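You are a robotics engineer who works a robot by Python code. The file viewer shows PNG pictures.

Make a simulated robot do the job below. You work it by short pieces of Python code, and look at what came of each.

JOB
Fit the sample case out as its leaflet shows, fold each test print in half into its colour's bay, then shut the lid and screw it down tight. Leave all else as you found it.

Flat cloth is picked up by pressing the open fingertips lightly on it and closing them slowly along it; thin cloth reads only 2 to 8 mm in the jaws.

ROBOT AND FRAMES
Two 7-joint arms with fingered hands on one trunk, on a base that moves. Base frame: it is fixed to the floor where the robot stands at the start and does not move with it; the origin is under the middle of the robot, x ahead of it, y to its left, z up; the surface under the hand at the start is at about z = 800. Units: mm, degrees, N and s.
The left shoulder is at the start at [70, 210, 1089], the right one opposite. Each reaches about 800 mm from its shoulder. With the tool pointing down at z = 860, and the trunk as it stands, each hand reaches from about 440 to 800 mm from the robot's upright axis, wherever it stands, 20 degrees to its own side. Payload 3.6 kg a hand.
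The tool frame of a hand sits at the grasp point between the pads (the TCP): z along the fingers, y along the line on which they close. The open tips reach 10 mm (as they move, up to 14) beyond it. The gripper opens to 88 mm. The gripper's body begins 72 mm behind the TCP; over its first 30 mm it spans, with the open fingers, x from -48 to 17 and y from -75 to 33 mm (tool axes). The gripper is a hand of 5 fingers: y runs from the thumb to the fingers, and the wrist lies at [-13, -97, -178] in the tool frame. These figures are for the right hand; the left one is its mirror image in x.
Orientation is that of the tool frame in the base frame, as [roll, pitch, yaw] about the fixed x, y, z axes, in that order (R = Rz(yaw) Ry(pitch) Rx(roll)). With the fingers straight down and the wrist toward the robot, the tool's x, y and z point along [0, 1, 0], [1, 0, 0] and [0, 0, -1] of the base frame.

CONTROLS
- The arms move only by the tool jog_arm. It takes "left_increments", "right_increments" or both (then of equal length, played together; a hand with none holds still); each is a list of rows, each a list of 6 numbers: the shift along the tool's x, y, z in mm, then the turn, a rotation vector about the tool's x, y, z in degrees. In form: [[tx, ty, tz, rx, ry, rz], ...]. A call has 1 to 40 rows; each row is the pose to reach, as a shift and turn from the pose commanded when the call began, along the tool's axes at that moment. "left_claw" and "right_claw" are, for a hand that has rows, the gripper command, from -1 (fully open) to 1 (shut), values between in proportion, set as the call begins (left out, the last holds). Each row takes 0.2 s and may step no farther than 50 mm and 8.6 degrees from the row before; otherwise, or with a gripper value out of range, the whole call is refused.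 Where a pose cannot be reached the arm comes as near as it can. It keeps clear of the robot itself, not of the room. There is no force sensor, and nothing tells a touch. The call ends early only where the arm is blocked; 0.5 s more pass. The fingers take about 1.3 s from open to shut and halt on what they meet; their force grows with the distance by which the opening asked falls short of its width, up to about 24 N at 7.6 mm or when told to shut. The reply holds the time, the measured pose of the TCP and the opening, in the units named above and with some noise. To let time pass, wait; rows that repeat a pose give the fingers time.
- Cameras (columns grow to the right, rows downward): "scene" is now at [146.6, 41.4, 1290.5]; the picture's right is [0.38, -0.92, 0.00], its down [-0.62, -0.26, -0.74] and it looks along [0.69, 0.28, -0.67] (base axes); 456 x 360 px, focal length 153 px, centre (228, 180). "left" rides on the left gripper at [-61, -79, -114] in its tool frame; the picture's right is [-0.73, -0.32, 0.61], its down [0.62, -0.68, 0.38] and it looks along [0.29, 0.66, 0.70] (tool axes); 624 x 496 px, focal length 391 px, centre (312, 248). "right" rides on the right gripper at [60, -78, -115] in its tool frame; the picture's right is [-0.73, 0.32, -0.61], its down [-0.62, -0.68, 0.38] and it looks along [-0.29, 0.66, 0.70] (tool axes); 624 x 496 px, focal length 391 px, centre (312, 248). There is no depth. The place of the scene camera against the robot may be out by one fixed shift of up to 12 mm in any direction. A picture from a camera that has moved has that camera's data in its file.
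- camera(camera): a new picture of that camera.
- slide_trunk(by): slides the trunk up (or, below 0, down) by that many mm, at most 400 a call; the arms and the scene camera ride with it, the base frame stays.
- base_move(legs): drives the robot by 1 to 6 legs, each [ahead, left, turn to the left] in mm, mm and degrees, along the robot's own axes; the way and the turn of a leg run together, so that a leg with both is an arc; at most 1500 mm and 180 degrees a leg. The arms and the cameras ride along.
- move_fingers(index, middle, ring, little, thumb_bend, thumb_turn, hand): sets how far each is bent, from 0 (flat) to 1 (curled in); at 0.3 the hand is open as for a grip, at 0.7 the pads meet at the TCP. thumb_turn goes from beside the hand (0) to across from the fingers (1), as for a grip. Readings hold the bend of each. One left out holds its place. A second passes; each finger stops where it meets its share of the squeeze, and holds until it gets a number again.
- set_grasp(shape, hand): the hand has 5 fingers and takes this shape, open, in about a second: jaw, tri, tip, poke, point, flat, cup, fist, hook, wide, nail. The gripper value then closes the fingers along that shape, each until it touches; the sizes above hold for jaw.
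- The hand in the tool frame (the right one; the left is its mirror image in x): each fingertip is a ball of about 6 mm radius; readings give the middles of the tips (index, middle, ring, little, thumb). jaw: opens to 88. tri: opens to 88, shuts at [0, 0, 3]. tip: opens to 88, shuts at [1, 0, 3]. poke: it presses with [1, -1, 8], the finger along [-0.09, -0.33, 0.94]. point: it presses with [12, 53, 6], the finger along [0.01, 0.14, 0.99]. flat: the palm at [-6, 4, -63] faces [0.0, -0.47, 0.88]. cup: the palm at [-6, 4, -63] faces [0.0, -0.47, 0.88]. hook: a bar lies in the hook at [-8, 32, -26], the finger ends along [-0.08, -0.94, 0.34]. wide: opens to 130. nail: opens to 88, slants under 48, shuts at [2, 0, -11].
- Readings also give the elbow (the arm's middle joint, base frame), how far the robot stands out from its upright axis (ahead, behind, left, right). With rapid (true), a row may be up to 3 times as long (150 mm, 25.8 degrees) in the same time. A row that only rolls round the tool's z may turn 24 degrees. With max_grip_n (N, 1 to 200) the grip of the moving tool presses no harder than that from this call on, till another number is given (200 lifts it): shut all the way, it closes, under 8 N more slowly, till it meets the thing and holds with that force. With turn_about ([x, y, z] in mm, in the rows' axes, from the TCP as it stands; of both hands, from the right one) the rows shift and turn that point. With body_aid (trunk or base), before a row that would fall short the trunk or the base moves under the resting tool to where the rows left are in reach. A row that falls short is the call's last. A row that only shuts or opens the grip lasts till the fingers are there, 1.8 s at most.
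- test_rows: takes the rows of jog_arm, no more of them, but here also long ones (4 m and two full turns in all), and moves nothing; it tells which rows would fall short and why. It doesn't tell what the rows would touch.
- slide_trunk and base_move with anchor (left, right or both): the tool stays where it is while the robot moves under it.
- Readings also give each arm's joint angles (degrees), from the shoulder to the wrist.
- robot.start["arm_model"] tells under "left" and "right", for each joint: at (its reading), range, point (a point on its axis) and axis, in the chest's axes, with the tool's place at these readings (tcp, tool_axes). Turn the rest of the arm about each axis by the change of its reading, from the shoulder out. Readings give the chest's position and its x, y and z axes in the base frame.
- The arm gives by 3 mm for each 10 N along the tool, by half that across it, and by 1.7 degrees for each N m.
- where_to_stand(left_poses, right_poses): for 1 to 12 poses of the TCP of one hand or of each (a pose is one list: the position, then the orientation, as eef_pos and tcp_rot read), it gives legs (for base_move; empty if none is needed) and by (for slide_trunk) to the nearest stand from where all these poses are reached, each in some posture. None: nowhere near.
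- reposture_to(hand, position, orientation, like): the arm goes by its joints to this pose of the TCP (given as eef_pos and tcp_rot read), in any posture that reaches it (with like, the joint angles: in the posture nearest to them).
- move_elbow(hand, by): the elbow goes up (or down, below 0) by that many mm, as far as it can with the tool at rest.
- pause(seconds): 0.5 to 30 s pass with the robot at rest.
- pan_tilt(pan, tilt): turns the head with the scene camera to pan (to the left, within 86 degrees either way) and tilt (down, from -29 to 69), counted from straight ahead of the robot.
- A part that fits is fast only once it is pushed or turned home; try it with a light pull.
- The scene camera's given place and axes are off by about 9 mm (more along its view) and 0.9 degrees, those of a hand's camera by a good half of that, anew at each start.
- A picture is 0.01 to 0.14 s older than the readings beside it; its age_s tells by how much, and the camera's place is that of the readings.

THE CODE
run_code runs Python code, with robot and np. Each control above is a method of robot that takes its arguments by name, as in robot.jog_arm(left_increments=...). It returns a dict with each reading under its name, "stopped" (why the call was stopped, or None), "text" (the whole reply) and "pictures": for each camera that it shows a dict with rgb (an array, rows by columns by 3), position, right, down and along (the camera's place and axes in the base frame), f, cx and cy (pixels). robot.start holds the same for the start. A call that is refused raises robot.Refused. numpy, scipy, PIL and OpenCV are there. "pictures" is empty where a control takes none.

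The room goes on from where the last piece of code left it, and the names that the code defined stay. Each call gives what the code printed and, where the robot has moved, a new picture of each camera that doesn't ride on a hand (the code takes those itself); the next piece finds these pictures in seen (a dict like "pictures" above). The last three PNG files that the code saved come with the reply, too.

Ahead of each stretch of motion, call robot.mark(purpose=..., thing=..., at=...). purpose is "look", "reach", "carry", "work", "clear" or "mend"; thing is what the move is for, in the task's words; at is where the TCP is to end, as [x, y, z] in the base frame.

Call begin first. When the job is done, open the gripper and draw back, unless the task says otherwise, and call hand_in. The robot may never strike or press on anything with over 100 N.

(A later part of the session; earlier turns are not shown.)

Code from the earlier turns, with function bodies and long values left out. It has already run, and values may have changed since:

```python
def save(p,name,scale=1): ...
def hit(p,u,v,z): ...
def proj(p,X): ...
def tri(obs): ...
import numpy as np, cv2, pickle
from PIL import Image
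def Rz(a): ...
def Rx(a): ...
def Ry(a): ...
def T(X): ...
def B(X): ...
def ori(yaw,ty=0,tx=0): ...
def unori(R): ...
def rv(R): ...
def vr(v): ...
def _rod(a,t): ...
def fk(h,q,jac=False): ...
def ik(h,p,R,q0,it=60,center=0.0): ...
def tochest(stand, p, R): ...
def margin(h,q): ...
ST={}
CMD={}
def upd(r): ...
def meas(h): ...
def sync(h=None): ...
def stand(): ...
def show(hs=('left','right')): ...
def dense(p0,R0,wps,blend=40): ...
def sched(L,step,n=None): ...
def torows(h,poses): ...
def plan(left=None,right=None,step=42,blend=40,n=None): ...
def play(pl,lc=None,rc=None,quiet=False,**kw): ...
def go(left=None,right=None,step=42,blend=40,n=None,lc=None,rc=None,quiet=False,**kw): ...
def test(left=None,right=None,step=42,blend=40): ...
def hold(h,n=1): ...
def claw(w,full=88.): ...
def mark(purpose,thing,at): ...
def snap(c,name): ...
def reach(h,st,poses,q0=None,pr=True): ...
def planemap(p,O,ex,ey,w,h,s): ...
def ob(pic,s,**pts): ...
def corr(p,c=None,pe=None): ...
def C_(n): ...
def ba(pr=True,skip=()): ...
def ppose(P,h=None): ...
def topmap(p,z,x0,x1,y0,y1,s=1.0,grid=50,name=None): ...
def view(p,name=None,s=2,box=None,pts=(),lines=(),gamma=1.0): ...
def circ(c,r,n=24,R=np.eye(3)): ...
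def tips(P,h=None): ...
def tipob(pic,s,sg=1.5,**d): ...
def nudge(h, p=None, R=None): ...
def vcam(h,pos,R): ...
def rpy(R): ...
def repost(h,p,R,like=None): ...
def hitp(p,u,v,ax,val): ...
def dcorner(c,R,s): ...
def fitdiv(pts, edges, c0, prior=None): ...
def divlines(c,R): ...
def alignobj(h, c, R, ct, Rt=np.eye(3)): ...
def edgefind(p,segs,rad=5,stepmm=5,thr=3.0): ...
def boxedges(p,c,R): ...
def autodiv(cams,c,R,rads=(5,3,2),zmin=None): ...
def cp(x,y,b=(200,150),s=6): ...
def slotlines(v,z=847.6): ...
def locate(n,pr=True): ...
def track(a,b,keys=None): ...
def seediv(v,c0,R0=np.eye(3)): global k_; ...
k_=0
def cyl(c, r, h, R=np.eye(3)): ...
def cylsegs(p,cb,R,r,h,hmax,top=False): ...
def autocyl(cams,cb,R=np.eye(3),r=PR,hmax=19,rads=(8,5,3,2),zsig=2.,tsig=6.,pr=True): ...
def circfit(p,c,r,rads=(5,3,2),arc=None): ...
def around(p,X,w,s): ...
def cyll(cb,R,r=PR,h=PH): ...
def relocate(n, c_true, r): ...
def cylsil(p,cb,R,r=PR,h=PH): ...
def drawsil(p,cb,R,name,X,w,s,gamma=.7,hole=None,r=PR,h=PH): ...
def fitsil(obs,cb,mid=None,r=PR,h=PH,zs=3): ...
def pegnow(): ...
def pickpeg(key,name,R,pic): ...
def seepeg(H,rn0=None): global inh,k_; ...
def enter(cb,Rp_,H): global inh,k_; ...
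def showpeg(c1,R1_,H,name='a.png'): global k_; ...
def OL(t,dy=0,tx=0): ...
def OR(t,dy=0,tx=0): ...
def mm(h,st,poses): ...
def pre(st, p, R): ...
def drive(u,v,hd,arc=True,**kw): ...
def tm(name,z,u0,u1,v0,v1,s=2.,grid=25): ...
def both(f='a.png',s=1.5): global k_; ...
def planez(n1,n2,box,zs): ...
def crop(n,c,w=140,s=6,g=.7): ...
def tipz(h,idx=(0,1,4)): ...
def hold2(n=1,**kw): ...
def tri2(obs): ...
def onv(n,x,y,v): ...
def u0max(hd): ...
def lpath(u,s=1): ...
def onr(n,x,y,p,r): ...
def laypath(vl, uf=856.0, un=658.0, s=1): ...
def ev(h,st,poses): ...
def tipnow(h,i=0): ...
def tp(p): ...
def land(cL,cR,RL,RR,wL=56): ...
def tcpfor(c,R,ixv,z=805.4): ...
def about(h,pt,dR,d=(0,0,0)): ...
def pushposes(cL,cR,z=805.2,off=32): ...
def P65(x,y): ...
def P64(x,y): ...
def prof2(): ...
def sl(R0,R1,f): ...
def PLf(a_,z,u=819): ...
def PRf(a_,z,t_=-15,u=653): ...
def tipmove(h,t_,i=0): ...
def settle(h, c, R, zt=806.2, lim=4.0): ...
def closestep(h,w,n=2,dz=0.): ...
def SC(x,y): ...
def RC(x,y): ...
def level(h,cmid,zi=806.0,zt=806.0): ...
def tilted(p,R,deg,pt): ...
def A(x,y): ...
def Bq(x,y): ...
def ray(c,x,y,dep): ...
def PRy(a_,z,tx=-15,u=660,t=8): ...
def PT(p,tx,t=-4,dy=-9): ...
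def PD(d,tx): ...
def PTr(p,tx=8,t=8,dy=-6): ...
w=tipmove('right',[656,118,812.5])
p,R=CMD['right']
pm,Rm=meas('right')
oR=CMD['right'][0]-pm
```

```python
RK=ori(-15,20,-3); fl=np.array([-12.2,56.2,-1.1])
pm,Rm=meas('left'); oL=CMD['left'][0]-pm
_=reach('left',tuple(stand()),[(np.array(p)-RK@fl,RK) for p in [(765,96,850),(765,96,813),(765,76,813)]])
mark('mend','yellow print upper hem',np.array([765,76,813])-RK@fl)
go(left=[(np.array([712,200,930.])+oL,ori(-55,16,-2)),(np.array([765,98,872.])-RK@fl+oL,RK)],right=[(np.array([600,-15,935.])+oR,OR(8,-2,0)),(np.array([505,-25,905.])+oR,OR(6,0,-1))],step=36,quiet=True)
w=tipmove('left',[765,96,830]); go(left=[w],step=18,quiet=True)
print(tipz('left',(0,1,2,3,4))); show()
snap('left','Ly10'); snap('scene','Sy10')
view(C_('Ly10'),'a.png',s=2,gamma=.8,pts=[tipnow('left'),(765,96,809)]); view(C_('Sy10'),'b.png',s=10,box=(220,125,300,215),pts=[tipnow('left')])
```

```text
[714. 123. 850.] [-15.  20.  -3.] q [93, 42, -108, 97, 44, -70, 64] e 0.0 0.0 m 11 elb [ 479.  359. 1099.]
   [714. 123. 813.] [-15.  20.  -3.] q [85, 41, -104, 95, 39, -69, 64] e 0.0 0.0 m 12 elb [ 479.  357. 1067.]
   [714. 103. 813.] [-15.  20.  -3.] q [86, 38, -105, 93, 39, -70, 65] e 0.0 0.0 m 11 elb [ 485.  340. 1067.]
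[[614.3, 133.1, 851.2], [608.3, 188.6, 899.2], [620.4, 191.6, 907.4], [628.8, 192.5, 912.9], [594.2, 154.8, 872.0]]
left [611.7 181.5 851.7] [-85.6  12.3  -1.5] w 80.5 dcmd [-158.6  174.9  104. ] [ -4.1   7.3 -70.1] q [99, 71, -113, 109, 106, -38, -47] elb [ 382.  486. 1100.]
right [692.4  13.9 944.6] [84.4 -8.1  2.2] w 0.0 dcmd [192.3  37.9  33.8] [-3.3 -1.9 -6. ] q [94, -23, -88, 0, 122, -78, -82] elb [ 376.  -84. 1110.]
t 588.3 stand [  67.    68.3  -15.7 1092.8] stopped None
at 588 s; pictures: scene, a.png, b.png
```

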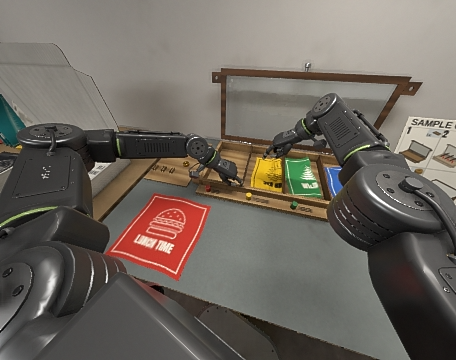

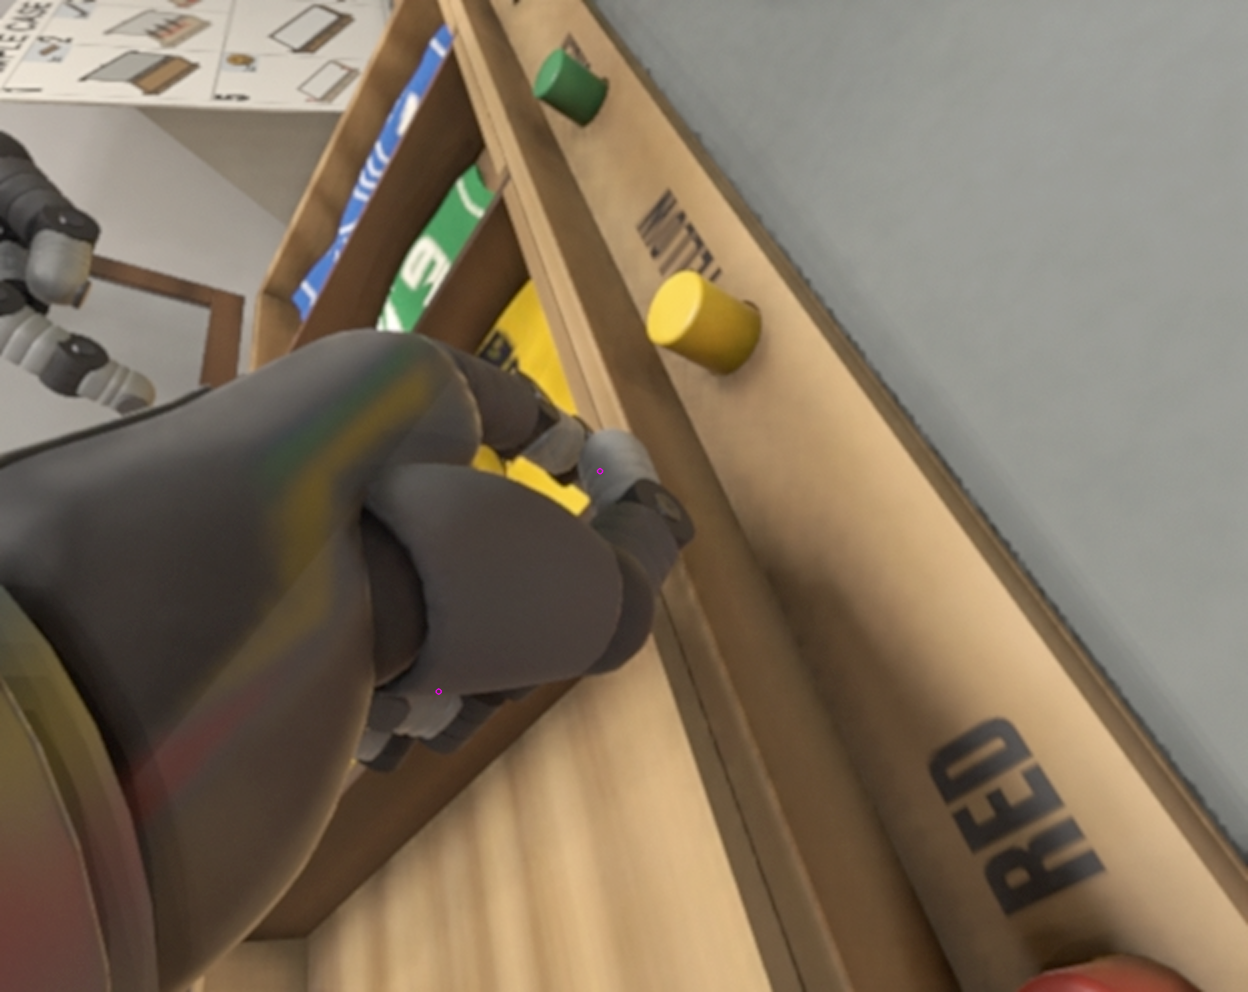

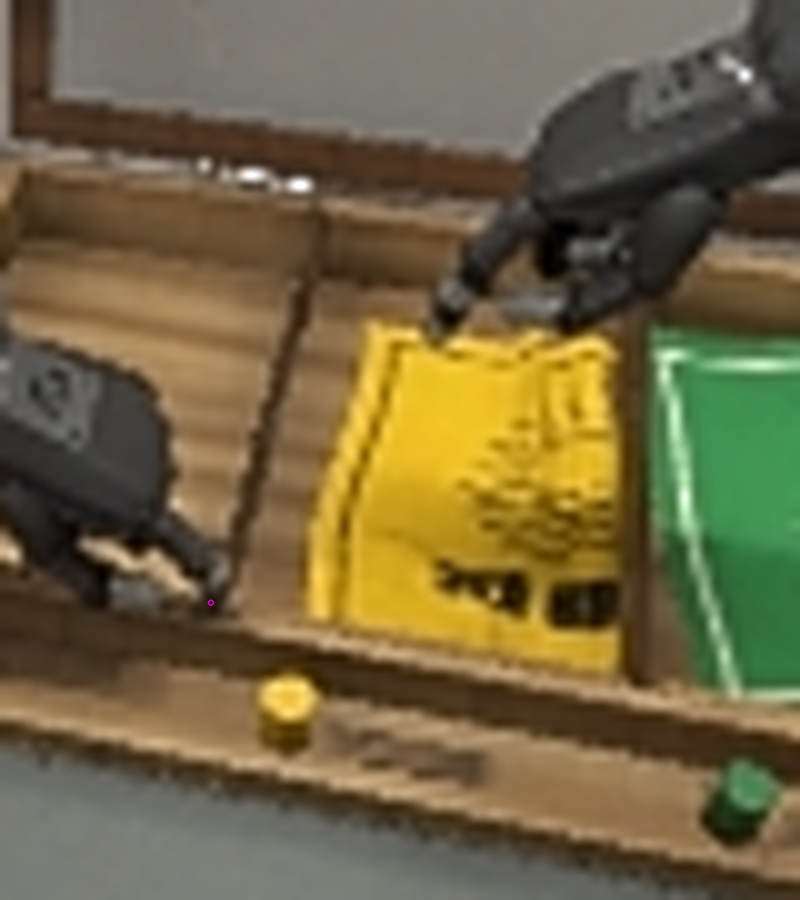

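```python
print(ST['text'][:900]); print(ST['left_fingertips'],ST['left_bend'])
import dis
dis.dis(play)
```

```text
taken
[[-1.2, 48.4, 1.5], [7.4, -6.1, -47.2], [21.1, -8.0, -52.6], [30.6, -8.2, -56.2], [-14.7, 25.9, -23.3]] [0.33, 1.0, 1.0, 1.0, 0.99, 0.87]
 102            RESUME                   0

 103            LOAD_GLOBAL              1 (len + NULL)
                LOAD_GLOBAL              3 (next + NULL)
                LOAD_GLOBAL              5 (iter + NULL)
                LOAD_FAST                0 (pl)
                LOAD_ATTR                7 (values + NULL|self)
                CALL                     0
                CALL                     1
                CALL                     1
                CALL                     1
                STORE_FAST               5 (N)

 104            LOAD_GLOBAL              9 (range + NULL)
                LOAD_CONST               1 (0)
                LOAD_FAST                5 (N)
                LOAD_CONST               2 (40)
                CALL                     3
                GET_ITER
        L1:     FOR_ITER               200 (to L11)
                STORE_FAST               6 (a)

 105            LOAD_FAST                0 (pl)
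                LOAD_ATTR               11 (items + NULL|self)
                CALL                     0
                GET_ITER
                LOAD_FAST_AND_CLEAR      7 (h)
                LOAD_FAST_AND_CLEAR      8 (ps)
                SWAP                     3
        L2:     BUILD_MAP                0
                SWAP                     2
                GET_ITER
        L3:     FOR_ITER                25 (to L4)
                UNPACK_SEQUENCE          2
                STORE_FAST_STORE_FAST  120 (h, ps)
                LOAD_FAST                7 (h)
                LOAD_CONST               3 ('_increments')
                BINARY_OP                0 (+)
                LOAD_GLOBAL             13 (torows + NULL)
                LOAD_FAST_LOAD_FAST    120 (h, ps)
                LOAD_FAST_LOAD_FAST    102 (a, a)
                LOAD_CONST               2 (40)
                BINARY_OP                0 (+)
                BINARY_SLICE
                CALL                     2
                MAP_ADD                  2
                JUMP_BACKWARD           27 (to L3)
        L4:     END_FOR
                POP_TOP
        L5:     STORE_FAST               9 (args)
                STORE_FAST               7 (h)
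                STORE_FAST               8 (ps)

 106            LOAD_FAST                1 (lc)
                POP_JUMP_IF_NONE         4 (to L6)
                LOAD_FAST_LOAD_FAST     25 (lc, args)
                LOAD_CONST               4 ('left_claw')
                STORE_SUBSCR

 107    L6:     LOAD_FAST                2 (rc)
                POP_JUMP_IF_NONE         4 (to L7)
                LOAD_FAST_LOAD_FAST     41 (rc, args)
                LOAD_CONST               5 ('right_claw')
                STORE_SUBSCR

 108    L7:     LOAD_GLOBAL             15 (upd + NULL)
                LOAD_GLOBAL             16 (robot)
                LOAD_ATTR               18 (jog_arm)
                PUSH_NULL
                LOAD_CONST              11 (())
                BUILD_MAP                0
                LOAD_FAST                9 (args)
                DICT_MERGE               1
                LOAD_FAST                4 (kw)
                DICT_MERGE               1
                CALL_FUNCTION_EX         1
                CALL                     1
                STORE_FAST              10 (r)

 109            LOAD_FAST                0 (pl)
                LOAD_ATTR               11 (items + NULL|self)
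                CALL                     0
                GET_ITER
        L8:     FOR_ITER                22 (to L9)
                UNPACK_SEQUENCE          2
                STORE_FAST_STORE_FAST  120 (h, ps)
                LOAD_FAST_LOAD_FAST    134 (ps, a)
                LOAD_FAST                6 (a)
                LOAD_CONST               2 (40)
                BINARY_OP                0 (+)
                BINARY_SLICE
                LOAD_CONST               6 (-1)
                BINARY_SUBSCR
                LOAD_GLOBAL             20 (CMD)
                LOAD_FAST                7 (h)
                STORE_SUBSCR
                JUMP_BACKWARD           24 (to L8)
        L9:     END_FOR
                POP_TOP

 110            LOAD_FAST               10 (r)
                LOAD_CONST               7 ('stopped')
                BINARY_SUBSCR
                TO_BOOL
                POP_JUMP_IF_TRUE         2 (to L10)
                JUMP_BACKWARD          158 (to L1)

 111   L10:     LOAD_GLOBAL             23 (print + NULL)
                LOAD_CONST               8 ('STOPPED')
                LOAD_FAST               10 (r)
                LOAD_CONST               7 ('stopped')
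                BINARY_SUBSCR
                CALL                     2
                POP_TOP
                LOAD_GLOBAL             23 (print + NULL)
                LOAD_FAST               10 (r)
                LOAD_CONST               9 ('text')
                BINARY_SUBSCR
                LOAD_CONST               0 (None)
                LOAD_CONST              10 (600)
                BINARY_SLICE
                CALL                     1
                POP_TOP
                LOAD_GLOBAL             25 (sync + NULL)
                CALL                     0
                POP_TOP
                POP_TOP
                JUMP_FORWARD             2 (to L12)

 104   L11:     END_FOR
                POP_TOP

 112   L12:     LOAD_FAST                3 (quiet)
                TO_BOOL
                POP_JUMP_IF_TRUE        25 (to L13)
                LOAD_GLOBAL             27 (show + NULL)
                LOAD_FAST                0 (pl)
                LOAD_ATTR               29 (keys + NULL|self)
                CALL                     0
                CALL                     1
                POP_TOP

 113   L13:     LOAD_FAST_CHECK         10 (r)
                RETURN_VALUE

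  --   L14:     SWAP                     2
                POP_TOP

 105            SWAP                     3
                STORE_FAST               8 (ps)
                STORE_FAST               7 (h)
                RERAISE                  0
ExceptionTable:
  L2 to L5 -> L14 [4]
at 588 s; pictures: none, as the robot has not moved
```

```python
_play0=play
class Short(Exception): pass
def play(pl,lc=None,rc=None,quiet=False,**kw):
    global LASTTXT
    r=_play0(pl,lc=lc,rc=rc,quiet=quiet,**kw); LASTTXT=r['text']
    bad=False
    for h in pl:
        p,R=meas(h); d=np.linalg.norm(p-CMD[h][0]); a=np.linalg.norm(rv(R.T@CMD[h][1]))
        if d>22 or a>5: bad=True
    if bad or r['stopped'] or 'short' in r['text'][:400]:
        print('TEXT',r['text'][:700])
        if bad or r['stopped']:
            sync(); raise Short()
    return r
sync()
mark('mend','left fingertip off the rim',meas('left')[0]+[4,0,45])
p,R=CMD['left']
r=play({'left':[(p+[3,0,8],R),(p+[4,0,22],R),(p+[4,0,45],R)]})
print(r['text'][:500]); print(ST['left_fingertips'])
_=test(right=[(meas('right')[0]+[-40,-15,-5],OR(10,-4,0))])
```

```text
left [615.1 178.  885.5] [-86.7  11.7   0.3] w 0.0 dcmd [ -0.6  -3.5 -11.2] [ 1.7  0.7 -0.7] q [103, 70, -110, 109, 107, -45, -45] elb [ 386.  485. 1110.]
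t 589.5 stand [  68.6   67.1  -15.7 1092.2] stopped None
time: 589.5
left_eef_pos: [410.4, 491.5, 885.5]
left_tcp_rot: [-179.7, -11.7, 37.3]
left_width: 0.0
left_shape: point
left_bend: [0.29, 1.0, 1.0, 1.0, 0.99, 0.87]
left_fingertips: [[-13.2, 52.6, 0.1], [7.4, -6.1, -47.2], [21.1, -8.0, -52.6], [30.6, -8.2, -56.2], [-14.7, 25.9, -23.3]]
left_joint angles: [102.9, 70.4, -110.4, 108.9, 107.1, -45.0, -45.0]
left_elbow: [49.2, 617.8, 1110.5]
right_eef_pos: [567.3, 397.6, 945.6]
right_tcp_rot: [-177.8, 8.1, -151.7]
right_width: 0.0
right_shape: point
ri
[[-13.2, 52.6, 0.1], [7.4, -6.1, -47.2], [21.1, -8.0, -52.6], [30.6, -8.2, -56.2], [-14.7, 25.9, -23.3]]
right hand would fall short: row 1, 2 (row 1: joint 2, 4 at its end (1 is at the shoulder); short by 22.0 mm and 2.0 degrees; another posture of the arm reaches the last pose; with body_aid the robot looks for a place from which the rows are in reach)
right fingertips at the last pose, as now bent (base frame): [[507.0, 402.0, 938.0], [546.0, 357.0, 989.0], [558.0, 361.0, 995.0], [566.0, 366.0, 1001.0], [514.0, 375.0, 959.0]]
at 590 s; pictures: scene
```

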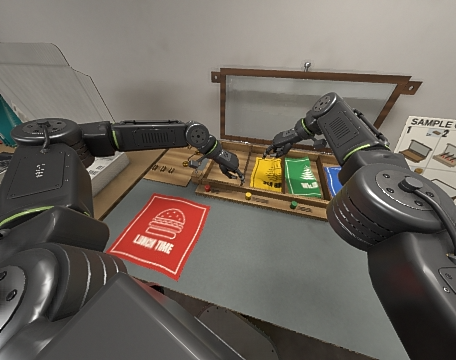

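```python
st=tuple(stand())
tgt=(np.array([510,-25,915.]),OR(6,0,-1))
q1,e,er,pts=ik('right',*tochest(st,*tgt),np.array([92,12,-95,85,112,-55,-50.]),center=.0); print(np.round(q1),e,er)
q0=np.array(ST['right_joint angles'])
for f in np.linspace(0,1,6):
    o=fk('right',q0+(q1-q0)*f); p=Rz(st[2])@o[0]+[st[0],st[1],st[3]]; print(np.round(p),unori(Rz(st[2])@o[1]))
```

```text
[ 94.  29. -95. 100. 113. -53. -44.] 1.2391163483057227e-06 6.222570721540389e-07
[692.  10. 948.] [84.1 -8.5  2.1]
[695.   1. 948.] [85.  -9.5  3.3]
[679.  -8. 943.] [86.  -9.9  3.6]
[642. -16. 934.] [87.2 -9.6  3.1]
[586. -22. 924.] [88.5 -8.3  1.6]
[510. -25. 915.] [90. -6. -1.]
at 590 s; pictures: none, as the robot has not moved
```

```python
mark('clear','yellow print',tgt[0])
_=repost('right',*tgt,like=q1)
oL=np.array([3.,-7,2])
mark('mend','yellow print upper hem',np.array([765,76,813])-RK@fl)
p,R=meas('left')
go(left=[(np.array([660,160,895.])+oL,ori(-55,16,-2)),(np.array([765,98,868.])-RK@fl+oL,RK)],step=36,quiet=True)
w=tipmove('left',[765,96,830]); go(left=[w],step=18,quiet=True)
print(tipz('left',(0,1,2,3,4))); show()
snap('left','Ly10'); snap('scene','Sy10'); snap('right','Ry10')
view(C_('Ly10'),'a.png',s=2,gamma=.8,pts=[tipnow('left'),(765,96,809)]); view(C_('Sy10'),'b.png',s=10,box=(220,125,300,215),pts=[tipnow('left')])
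```

```text
right [509.9 -25.3 914.2] [90.2 -6.1 -1. ] w 0.0 dcmd [-0.1 -0.3 -0.8] [ 0.  -0.1  0.2] q [93, 29, -93, 101, 112, -54, -43] elb [ 313. -352. 1100.]
t 592.8 stand [  68.    66.7  -15.7 1088.5] stopped None
[[765.0, 95.8, 830.0], [707.4, 113.3, 879.2], [708.5, 124.3, 889.1], [710.3, 131.6, 895.9], [735.2, 92.1, 849.9]]
left [717.5 120.7 832.7] [-16.5  21.1  -1.8] w 80.9 dcmd [ -0.3  -3.9 -11.7] [ 1.4  0.8 -1.1] q [96, 39, -115, 95, 46, -66, 65] elb [ 481.  349. 1105.]
right [510.  -25.7 914.1] [90.2 -6.1 -1. ] w 0.0 dcmd [ 0.  -0.7 -0.9] [ 0.  -0.1  0.2] q [93, 29, -93, 101, 112, -54, -43] elb [ 316. -349. 1105.]
t 597.2 stand [  68.8   66.   -15.7 1090.5] stopped None
at 597 s; pictures: scene, a.png, b.png
```

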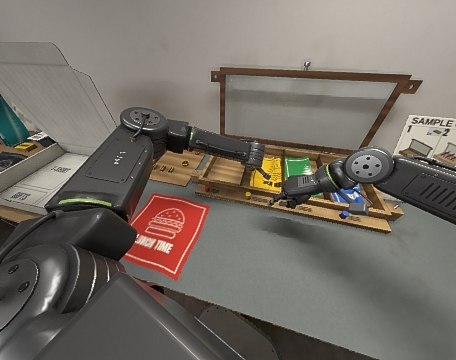

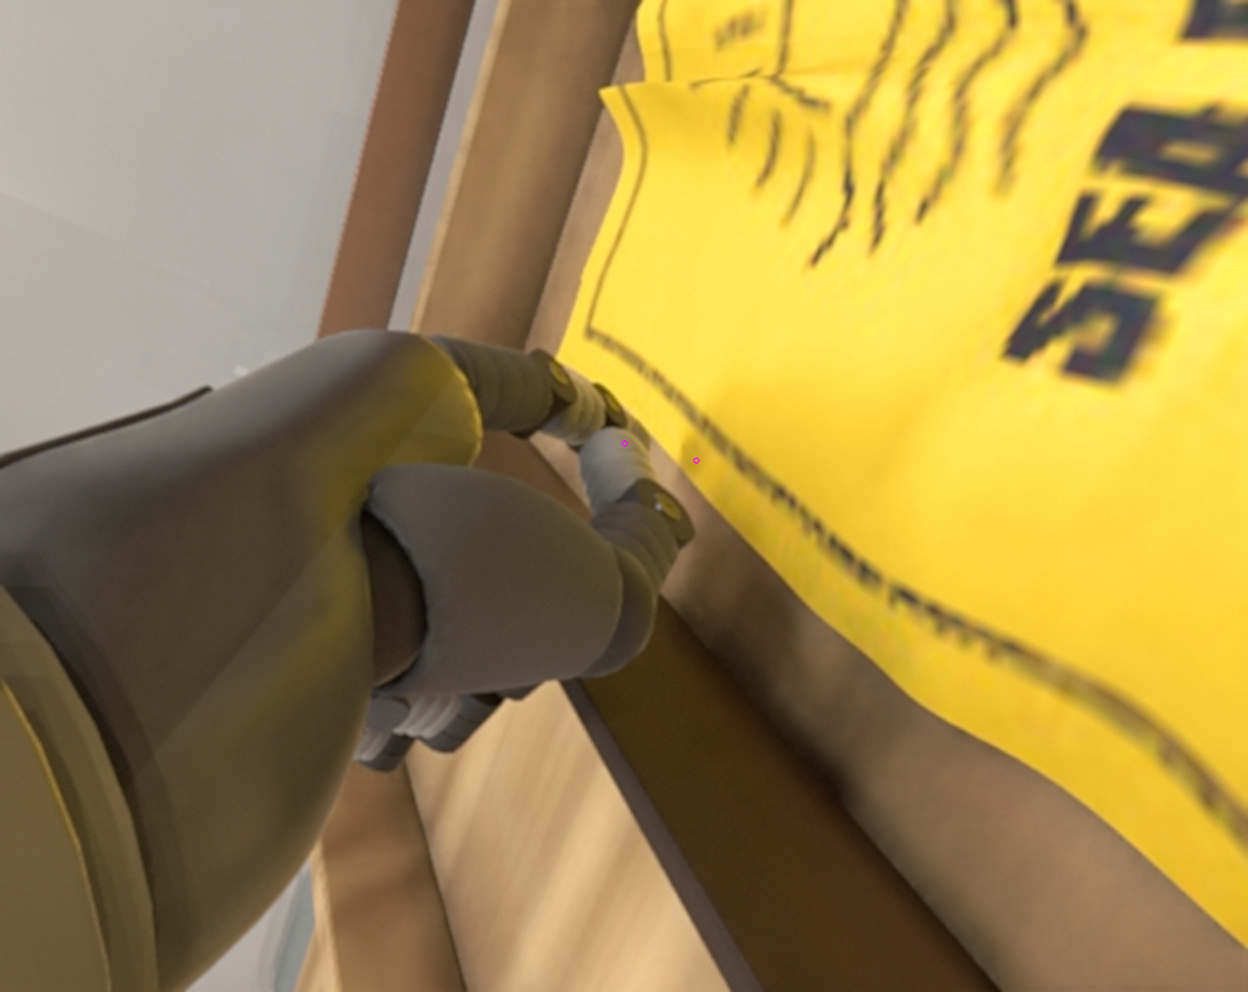

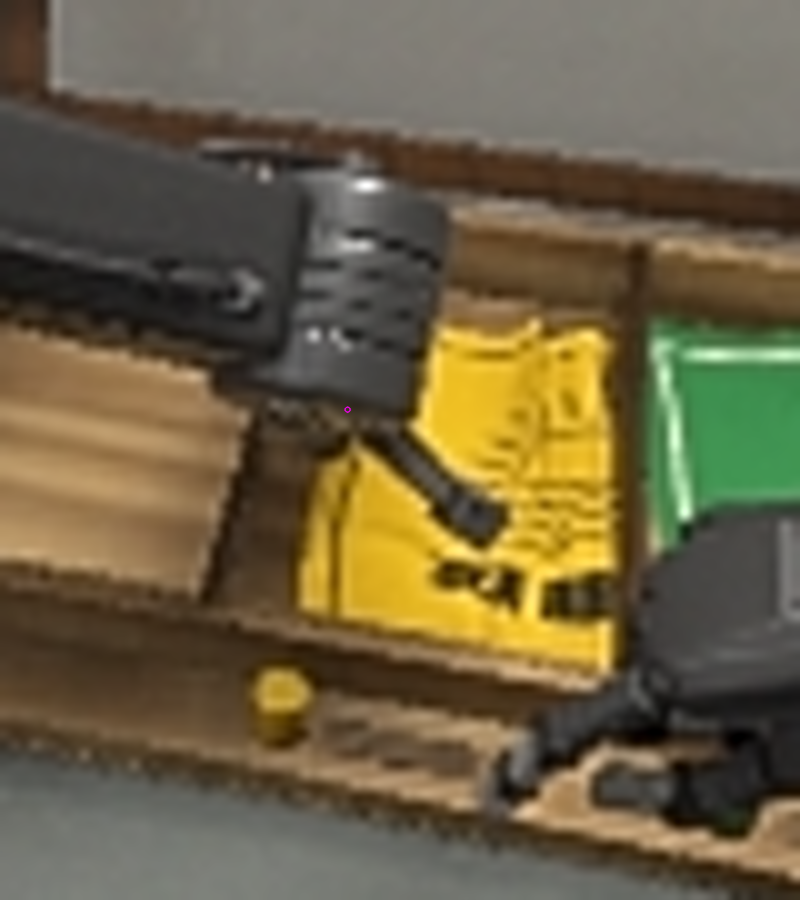

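```python
sync()
w=tipmove('left',[765,94,812.]); play({'left':[(w[0]+[0,0,7],w[1]),w]},quiet=True)
print(tipz('left',(0,4)))
p,R=CMD['left']
play({'left':[(p+[0,-k,-.5],R) for k in (4,8,12,16,20)]},quiet=True); print(tipz('left',(0,4)))
p,R=CMD['left']
mark('clear','yellow print',[700,75,910])
go(left=[(p+[0,0,22],R),(p+[-4,-4,60],sl(R,OL(12,3,0),.1)),(np.array([705,95,930.]),ori(-50,16,0))],step=30,quiet=True)
snap('left','Ly11'); snap('scene','Sy11')
view(C_('Ly11'),'a.png',s=2,gamma=.9)
Image.fromarray(np.hstack([tm('Ry9',810,600,900,-30,150,s=3.),tm('Ly11',810,600,900,-30,150,s=3.)])).save('b.png')
```

```text
[[764.5, 94.3, 813.3], [734.6, 90.6, 833.0]]
[[766.3, 73.5, 815.0], [735.7, 71.7, 832.9]]
at 602 s; pictures: scene, a.png, b.png
```

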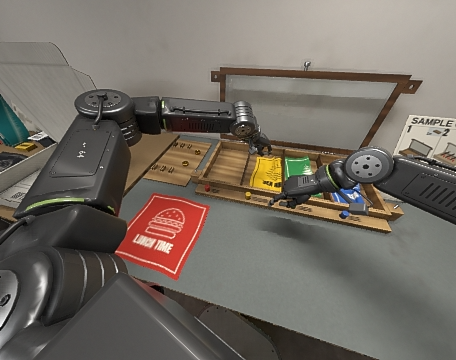

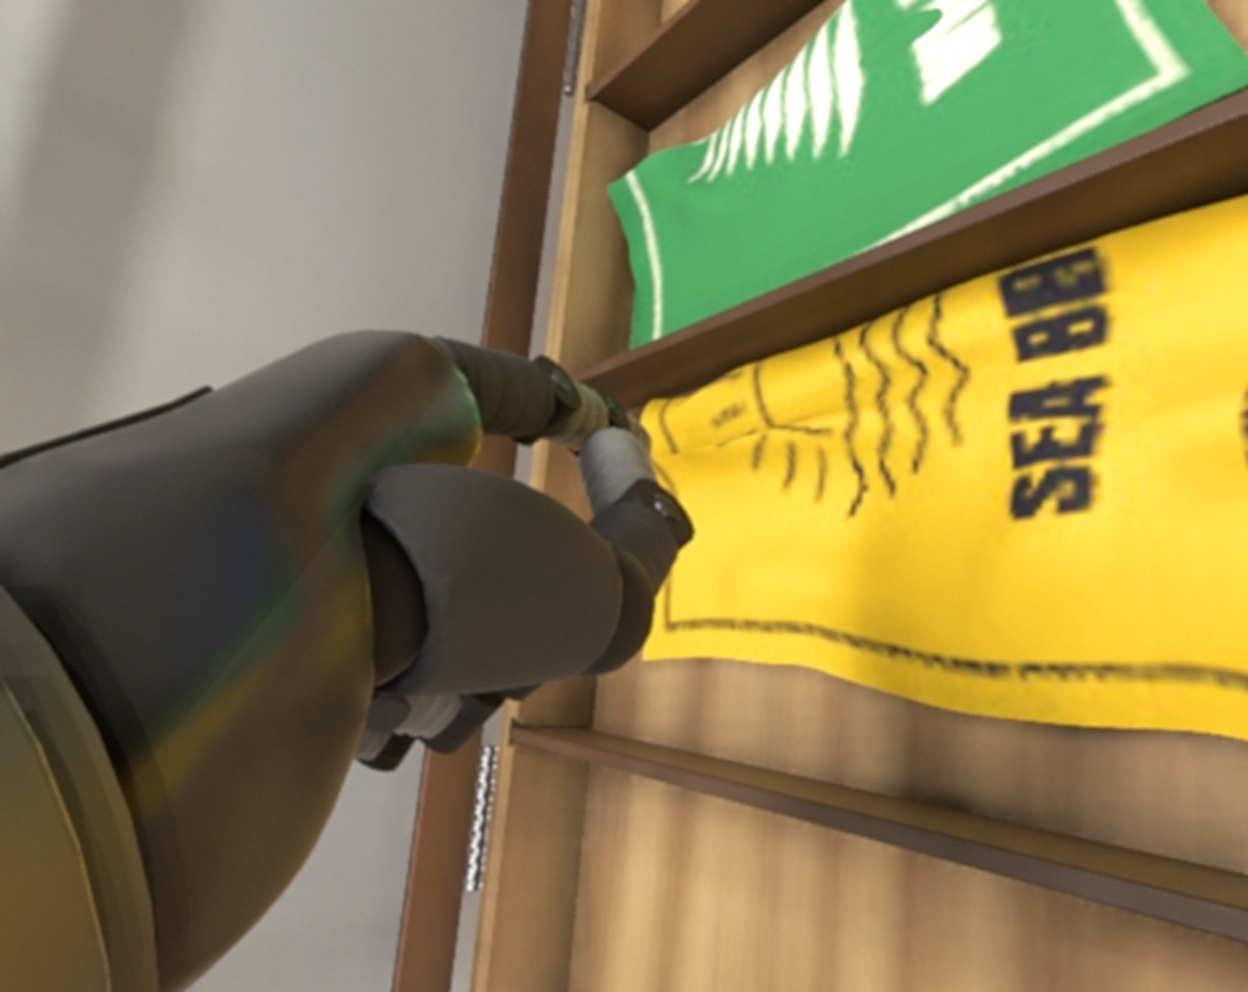

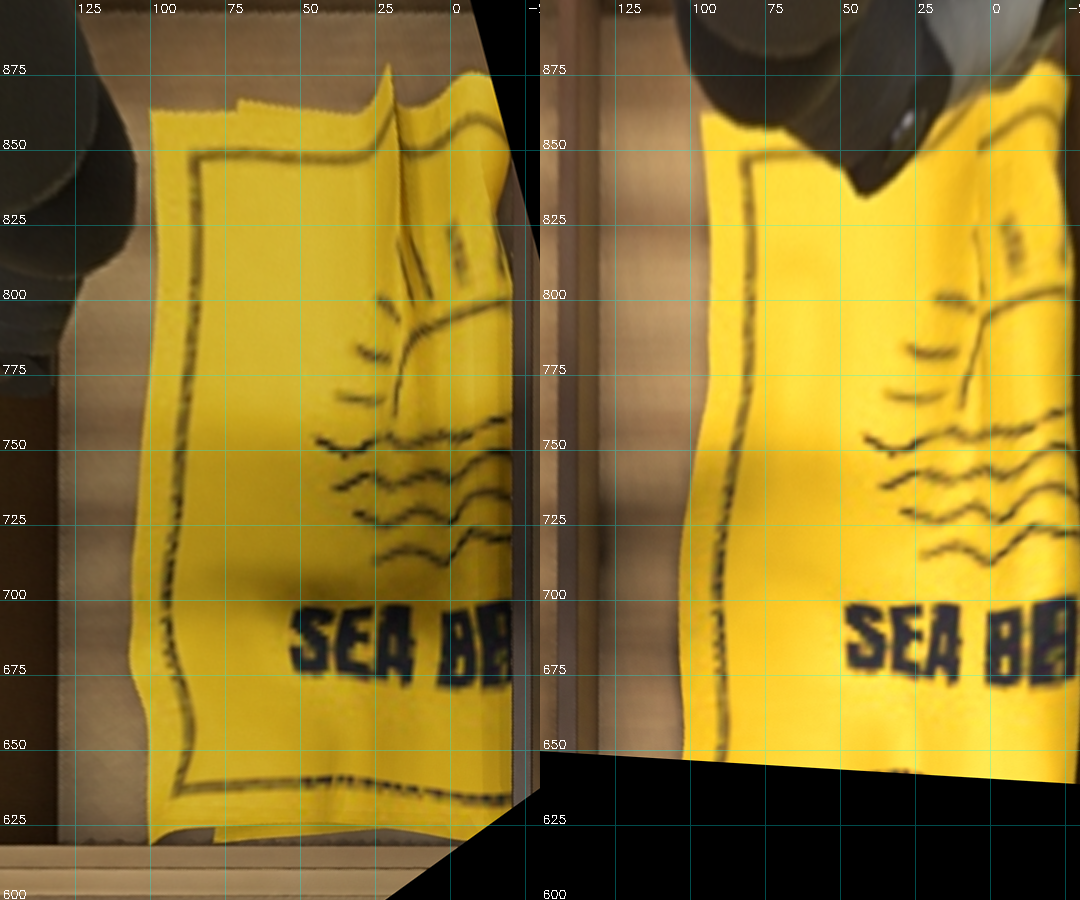

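```python
show()
snap('scene','Sr0')
a_=tm('Sc104',800,-300,800,0,1100,s=.8,grid=100); b_=tm('Sc104',0,-300,800,0,1100,s=.8,grid=100)
Image.fromarray(np.hstack([a_,b_])).save('a.png')
Image.fromarray(np.hstack([tm('Rc101',801.5,240,570,200,520,s=2.4),tm('Sy6',801.5,240,570,200,520,s=2.4)])).save('b.png')
st2=(-130,386,-14,1090)
fr=np.array([12,55,-1.])
for tx in (0,-6):
    _=reach('right',st2,[(np.array(p)-OR(4,0,tx)@fr,OR(4,0,tx)) for p in [(320,313,806),(320,332,806)]])
    _=reach('left',st2,[(np.array(p)-OL(4,0,tx)@fl,OL(4,0,tx)) for p in [(320,403,806),(320,384,806)]],q0=np.array([59,33,-56,91,72,-67,-32.]))
```

```text
left [705.4  94.8 928.7] [-49.9  16.2   0.1] w 0.0 dcmd [ 0.4 -0.2 -1.3] [ 0.2 -0.1  0.1] q [106, 48, -110, 98, 72, -50, 20] elb [ 457.  389. 1146.]
right [510.2 -26.  915.6] [90.2 -6.1 -1. ] w 0.0 dcmd [ 0.1 -0.3  1.5] [0. 0. 0.] q [93, 29, -93, 101, 112, -54, -43] elb [ 316. -349. 1105.]
t 602.0 stand [  68.    66.3  -15.7 1089.7] stopped None
   [332. 258. 806.] [90. -4.  0.] q [74, 31, -87, 91, 103, -57, -54] e 0.0 0.0 m 24 elb [ 113.  -30. 1016.]
   [332. 277. 806.] [90. -4.  0.] q [73, 28, -86, 91, 100, -57, -51] e 0.0 0.0 m 24 elb [ 120.  -19. 1010.]
   [332. 459. 806.] [-90.   4.   0.] q [48, 65, -61, 117, 87, -55, -35] e 0.0 0.0 m 26 elb [172. 800. 998.]
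   [332. 440. 806.] [-90.   4.   0.] q [54, 62, -67, 117, 86, -53, -31] e 0.0 0.0 m 27 elb [ 186.  790. 1003.]
   [332. 258. 800.] [90. -4. -6.] q [69, 32, -83, 90, 106, -57, -60] e 0.0 0.0 m 24 elb [102. -33. 995.]
   [332. 277. 800.] [90. -4. -6.] q [68, 30, -81, 90, 103, -57, -57] e 0.0 0.0 m 24 elb [108. -23. 988.]
   [333. 459. 800.] [-90.   4.  -6.] q [39, 65, -53, 116, 92, -51, -42] e 0.0 0.0 m 28 elb [157. 806. 986.]
   [333. 440. 800.] [-90.   4.  -6.] q [44, 63, -58, 115, 90, -50, -39] e 0.0 0.0 m 29 elb [169. 796. 985.]
at 602 s; pictures: a.png, b.png
```

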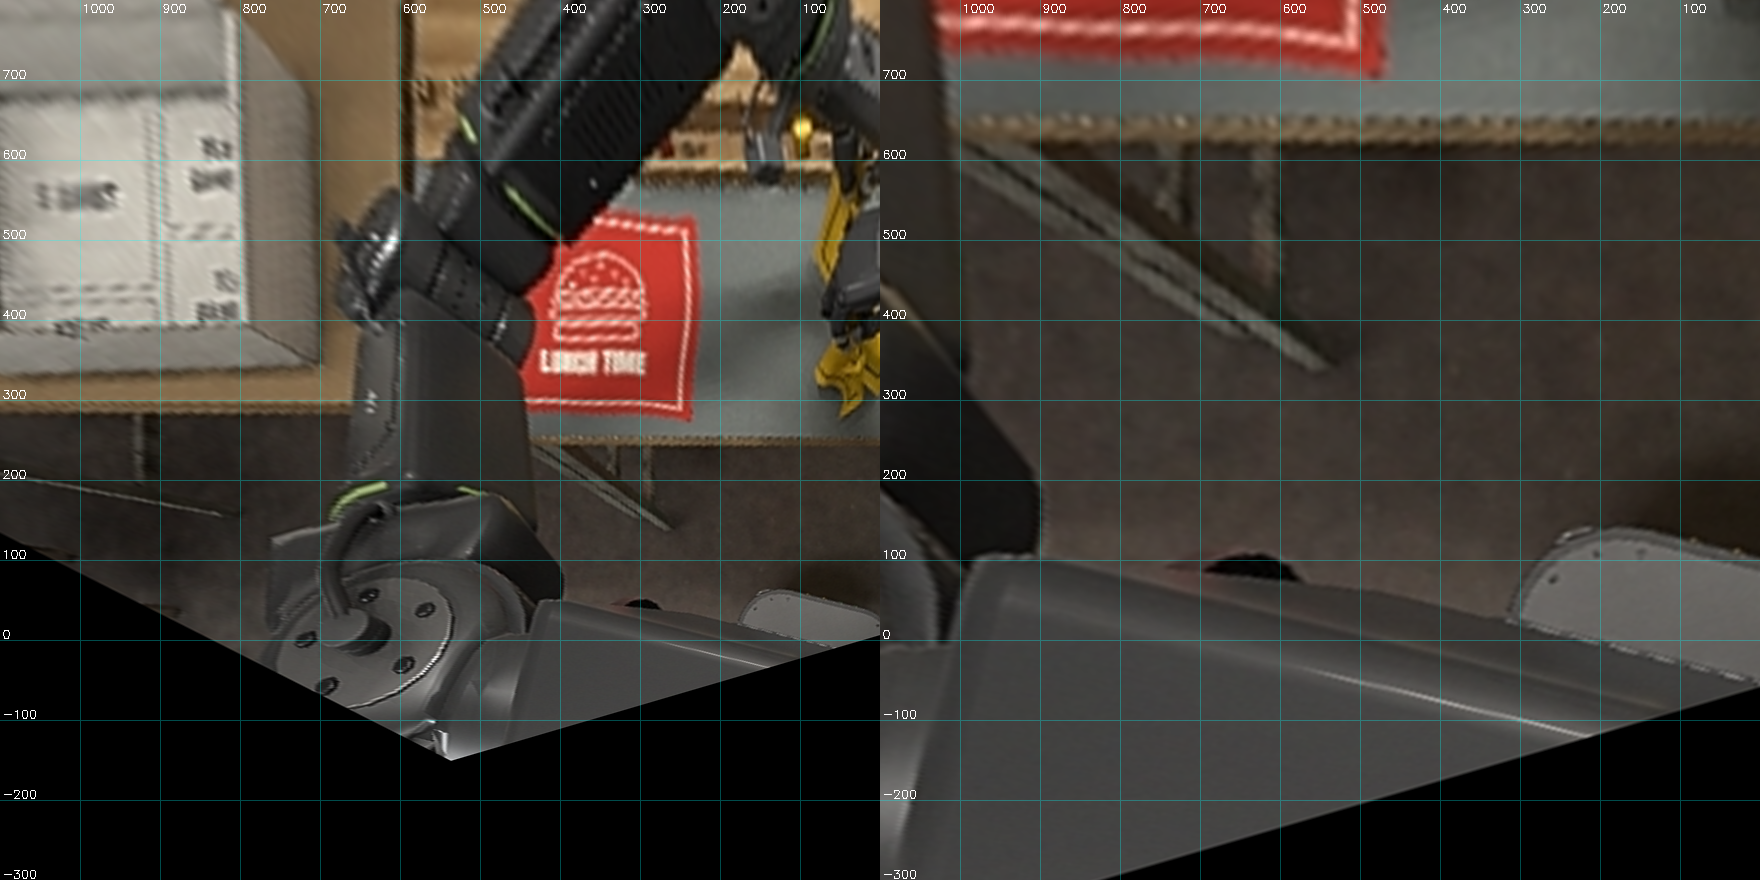

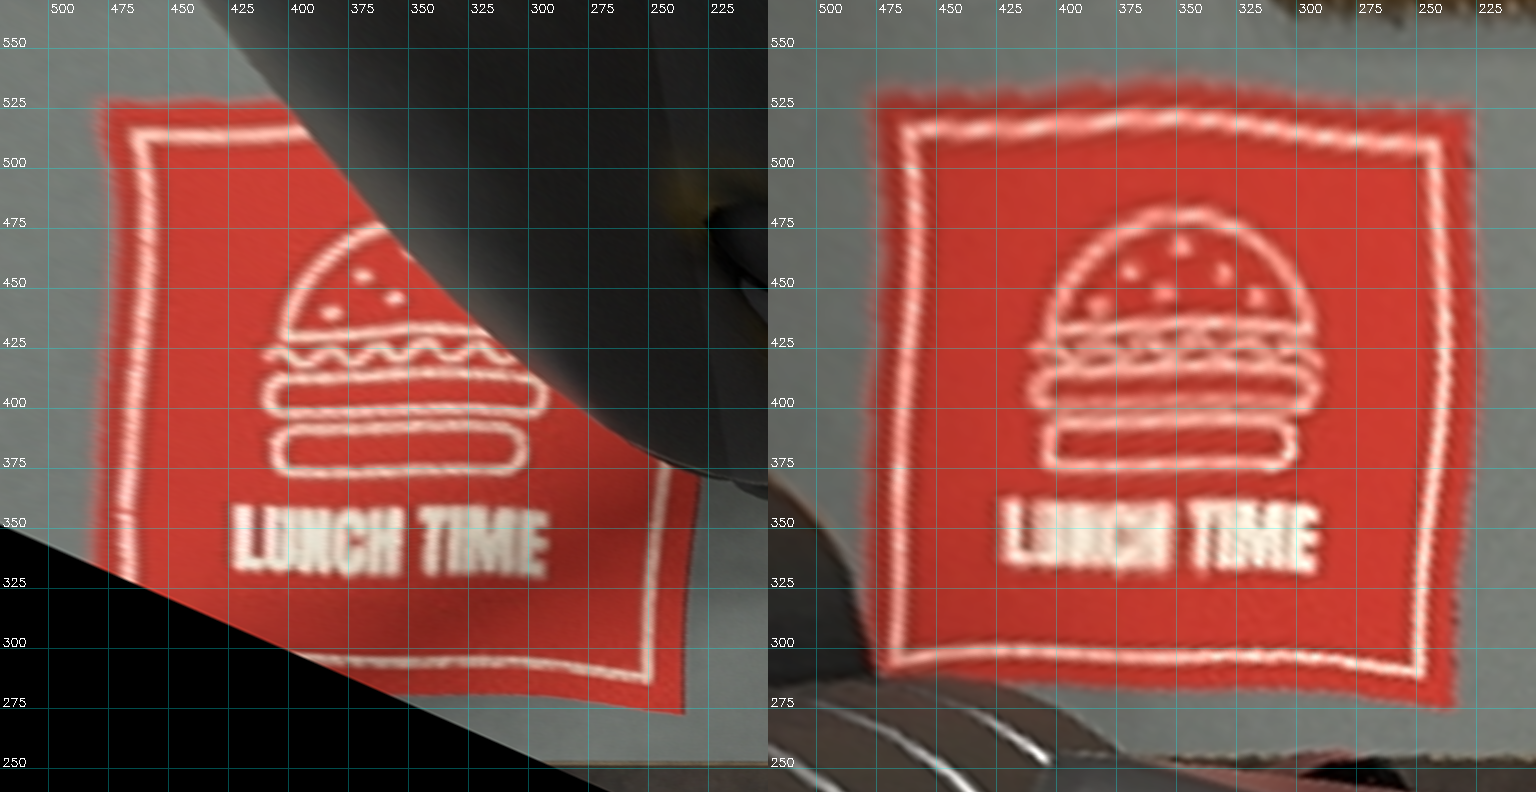

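```python
sync(); st2=(-130,386,-14)
vc=358.5
RRp=OR(4,0,-2); RLq=OL(4,0,-2)
pR,RR=pre(st2,np.array([318,vc-48,868.])-RRp@fr,RRp); pL,RL=pre(st2,np.array([318,vc+48,868.])-RLq@fl,RLq)
print(pL,pR)
mark('reach','red print',[330,260,868])
_=test(left=[(np.array([610,125,915.]),sl(CMD['left'][1],RL,.55)),(pL,RL)],right=[(np.array([520,-42,895.]),RR),(pR,RR)])
go(left=[(np.array([610,125,915.]),sl(CMD['left'][1],RL,.55)),(pL,RL)],right=[(np.array([520,-42,895.]),RR),(pR,RR)],step=36,quiet=True)
drive(*st2)
show(); print(tipz('left',(0,4)),tipz('right',(0,4)))
both()
Image.fromarray(np.hstack([tm('Lc%d'%k_,801.5,240,570,200,520,s=2.4),tm('Rc%d'%k_,801.5,240,570,200,520,s=2.4)])).save('b.png')
```

```text
[530.46 129.24 865.8 ] [524.11 -77.72 865.93]
every row is in reach
left fingertips at the last pose, as now bent (base frame): [[386.0, 354.0, 868.0], [367.0, 413.0, 915.0], [377.0, 421.0, 921.0], [385.0, 427.0, 925.0], [367.0, 374.0, 890.0]]
right fingertips at the last pose, as now bent (base frame): [[439.0, 268.0, 866.0], [485.0, 225.0, 914.0], [497.0, 230.0, 918.0], [505.0, 235.0, 923.0], [450.0, 242.0, 887.0]]
stand [-130.76  387.34  -13.8  1090.3 ]
left [330.9 466.9 865.9] [-89.7   4.   -1.7] w 0.0 dcmd [0.3 2.  0.7] [0.1 0.1 0.1] q [97, 70, -108, 120, 105, -44, -36] elb [ 179.  814. 1099.]
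right [329.7 260.  863.9] [89.9 -3.6 -2.2] w 0.0 dcmd [-0.7  0.5  0.1] [-0.   0.3 -0.2] q [85, 34, -92, 95, 114, -56, -53] elb [ 110.  -41. 1068.]
t 606.8 stand [-130.8  387.3  -13.8 1090.3] stopped None
[[319.4, 414.8, 867.2], [314.6, 441.6, 888.9]] [[317.9, 313.4, 865.1], [313.4, 285.4, 885.2]]
pics 113
at 607 s; pictures: scene, a.png, b.png
```

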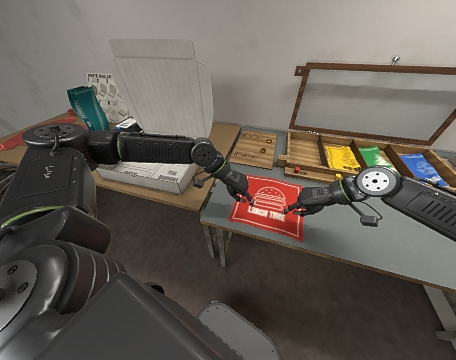

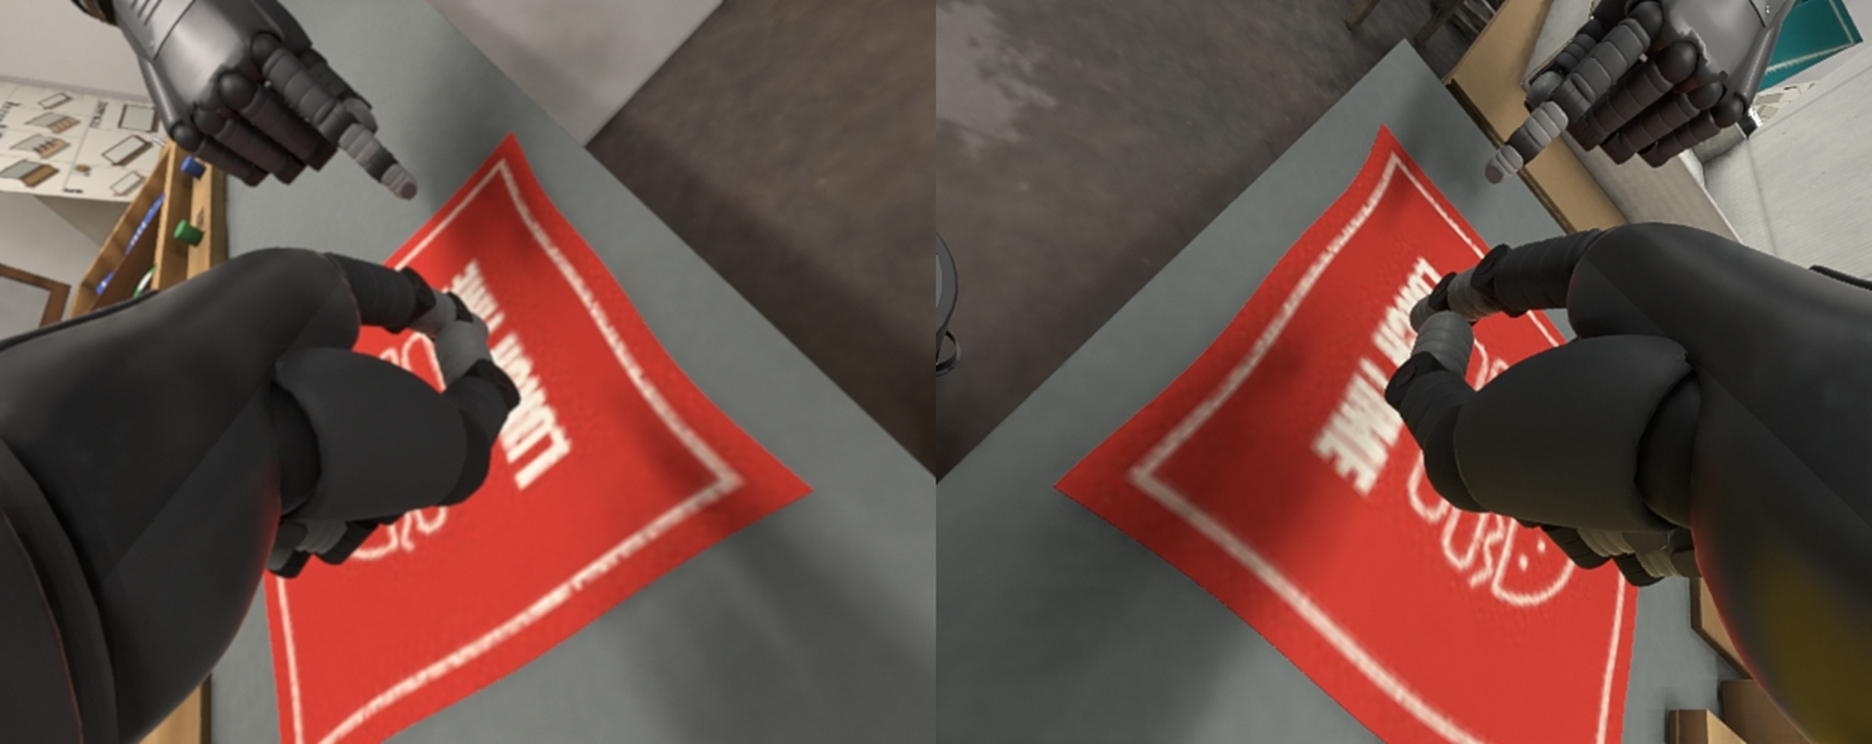

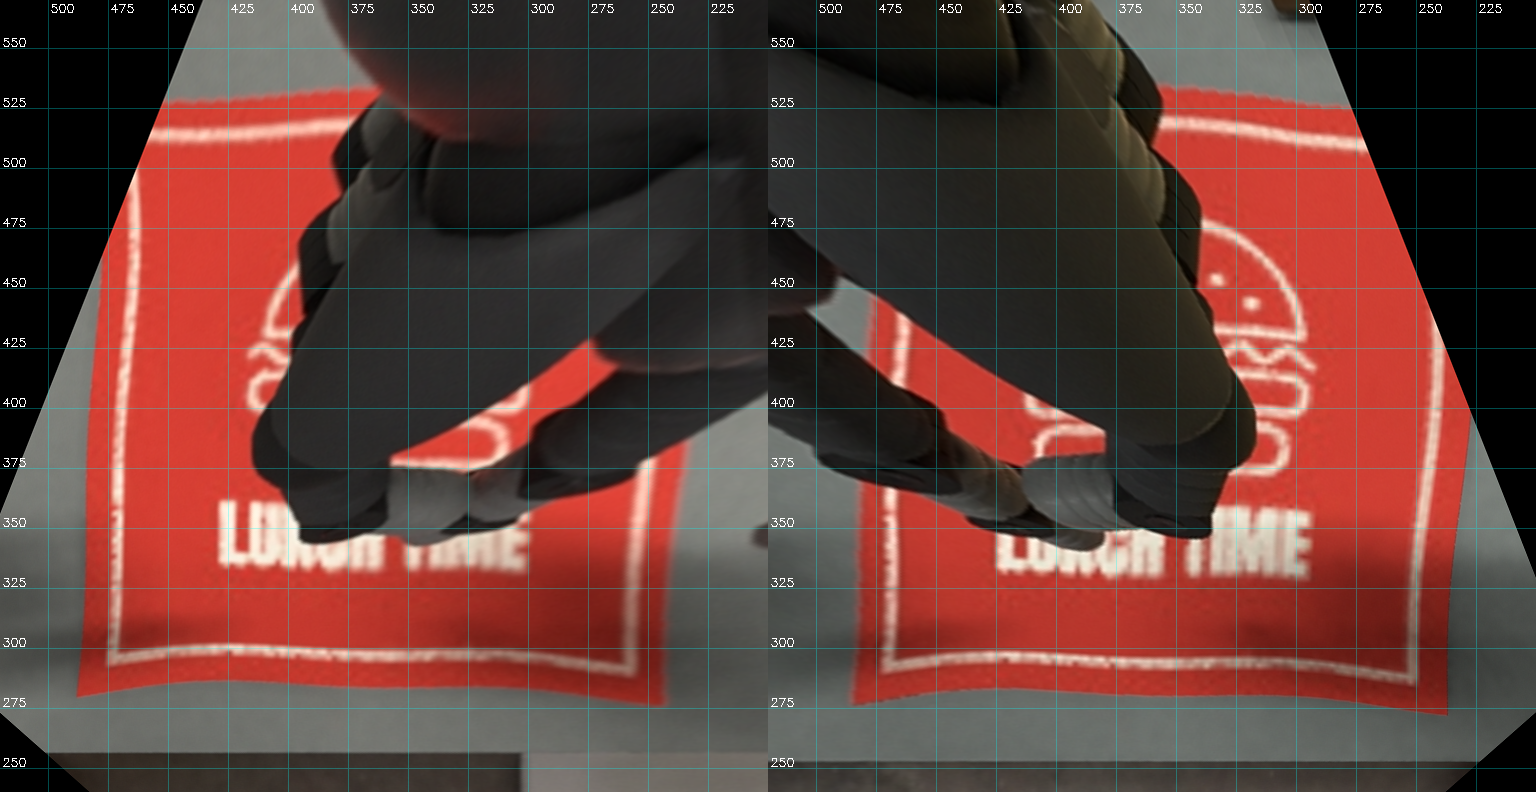

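```python
mark('work','red print: raise a ridge on its middle line',[330,283,805])
wl=tipmove('left',[319,409,816]); wr=tipmove('right',[317,316.5,816])
go(left=[wl],right=[wr],step=20,quiet=True)
print(tipz('left',(0,4)),tipz('right',(0,4)))
wl=tipmove('left',[319,409,804.3]); wr=tipmove('right',[317,316.5,804.3])
play({'left':[(wl[0]+[0,0,4],wl[1]),wl],'right':[(wr[0]+[0,0,4],wr[1]),wr]},quiet=True)
print(tipz('left',(0,4)),tipz('right',(0,4)))
rowsL=[(wl[0]+[0,-k,0],wl[1]) for k in (3,6,9,12,15,18)]; rowsR=[(wr[0]+[0,k,0],wr[1]) for k in (3,6,9,12,15,18)]
play({'left':rowsL,'right':rowsR},quiet=True)
print(tipz('left',(0,4)),tipz('right',(0,4)))
both()
view(C_('Sc%d'%k_),'b.png',s=9,box=(215,165,315,255))
```

```text
[[317.8, 408.9, 814.7], [313.0, 435.8, 836.2]] [[316.8, 317.4, 816.0], [312.3, 289.5, 836.2]]
[[320.1, 408.6, 806.7], [315.3, 435.5, 828.2]] [[315.3, 315.3, 805.5], [310.8, 287.4, 825.6]]
[[318.2, 390.8, 805.7], [313.4, 418.3, 827.9]] [[315.7, 334.7, 806.6], [311.3, 306.3, 825.7]]
pics 114
at 610 s; pictures: scene, a.png, b.png
```

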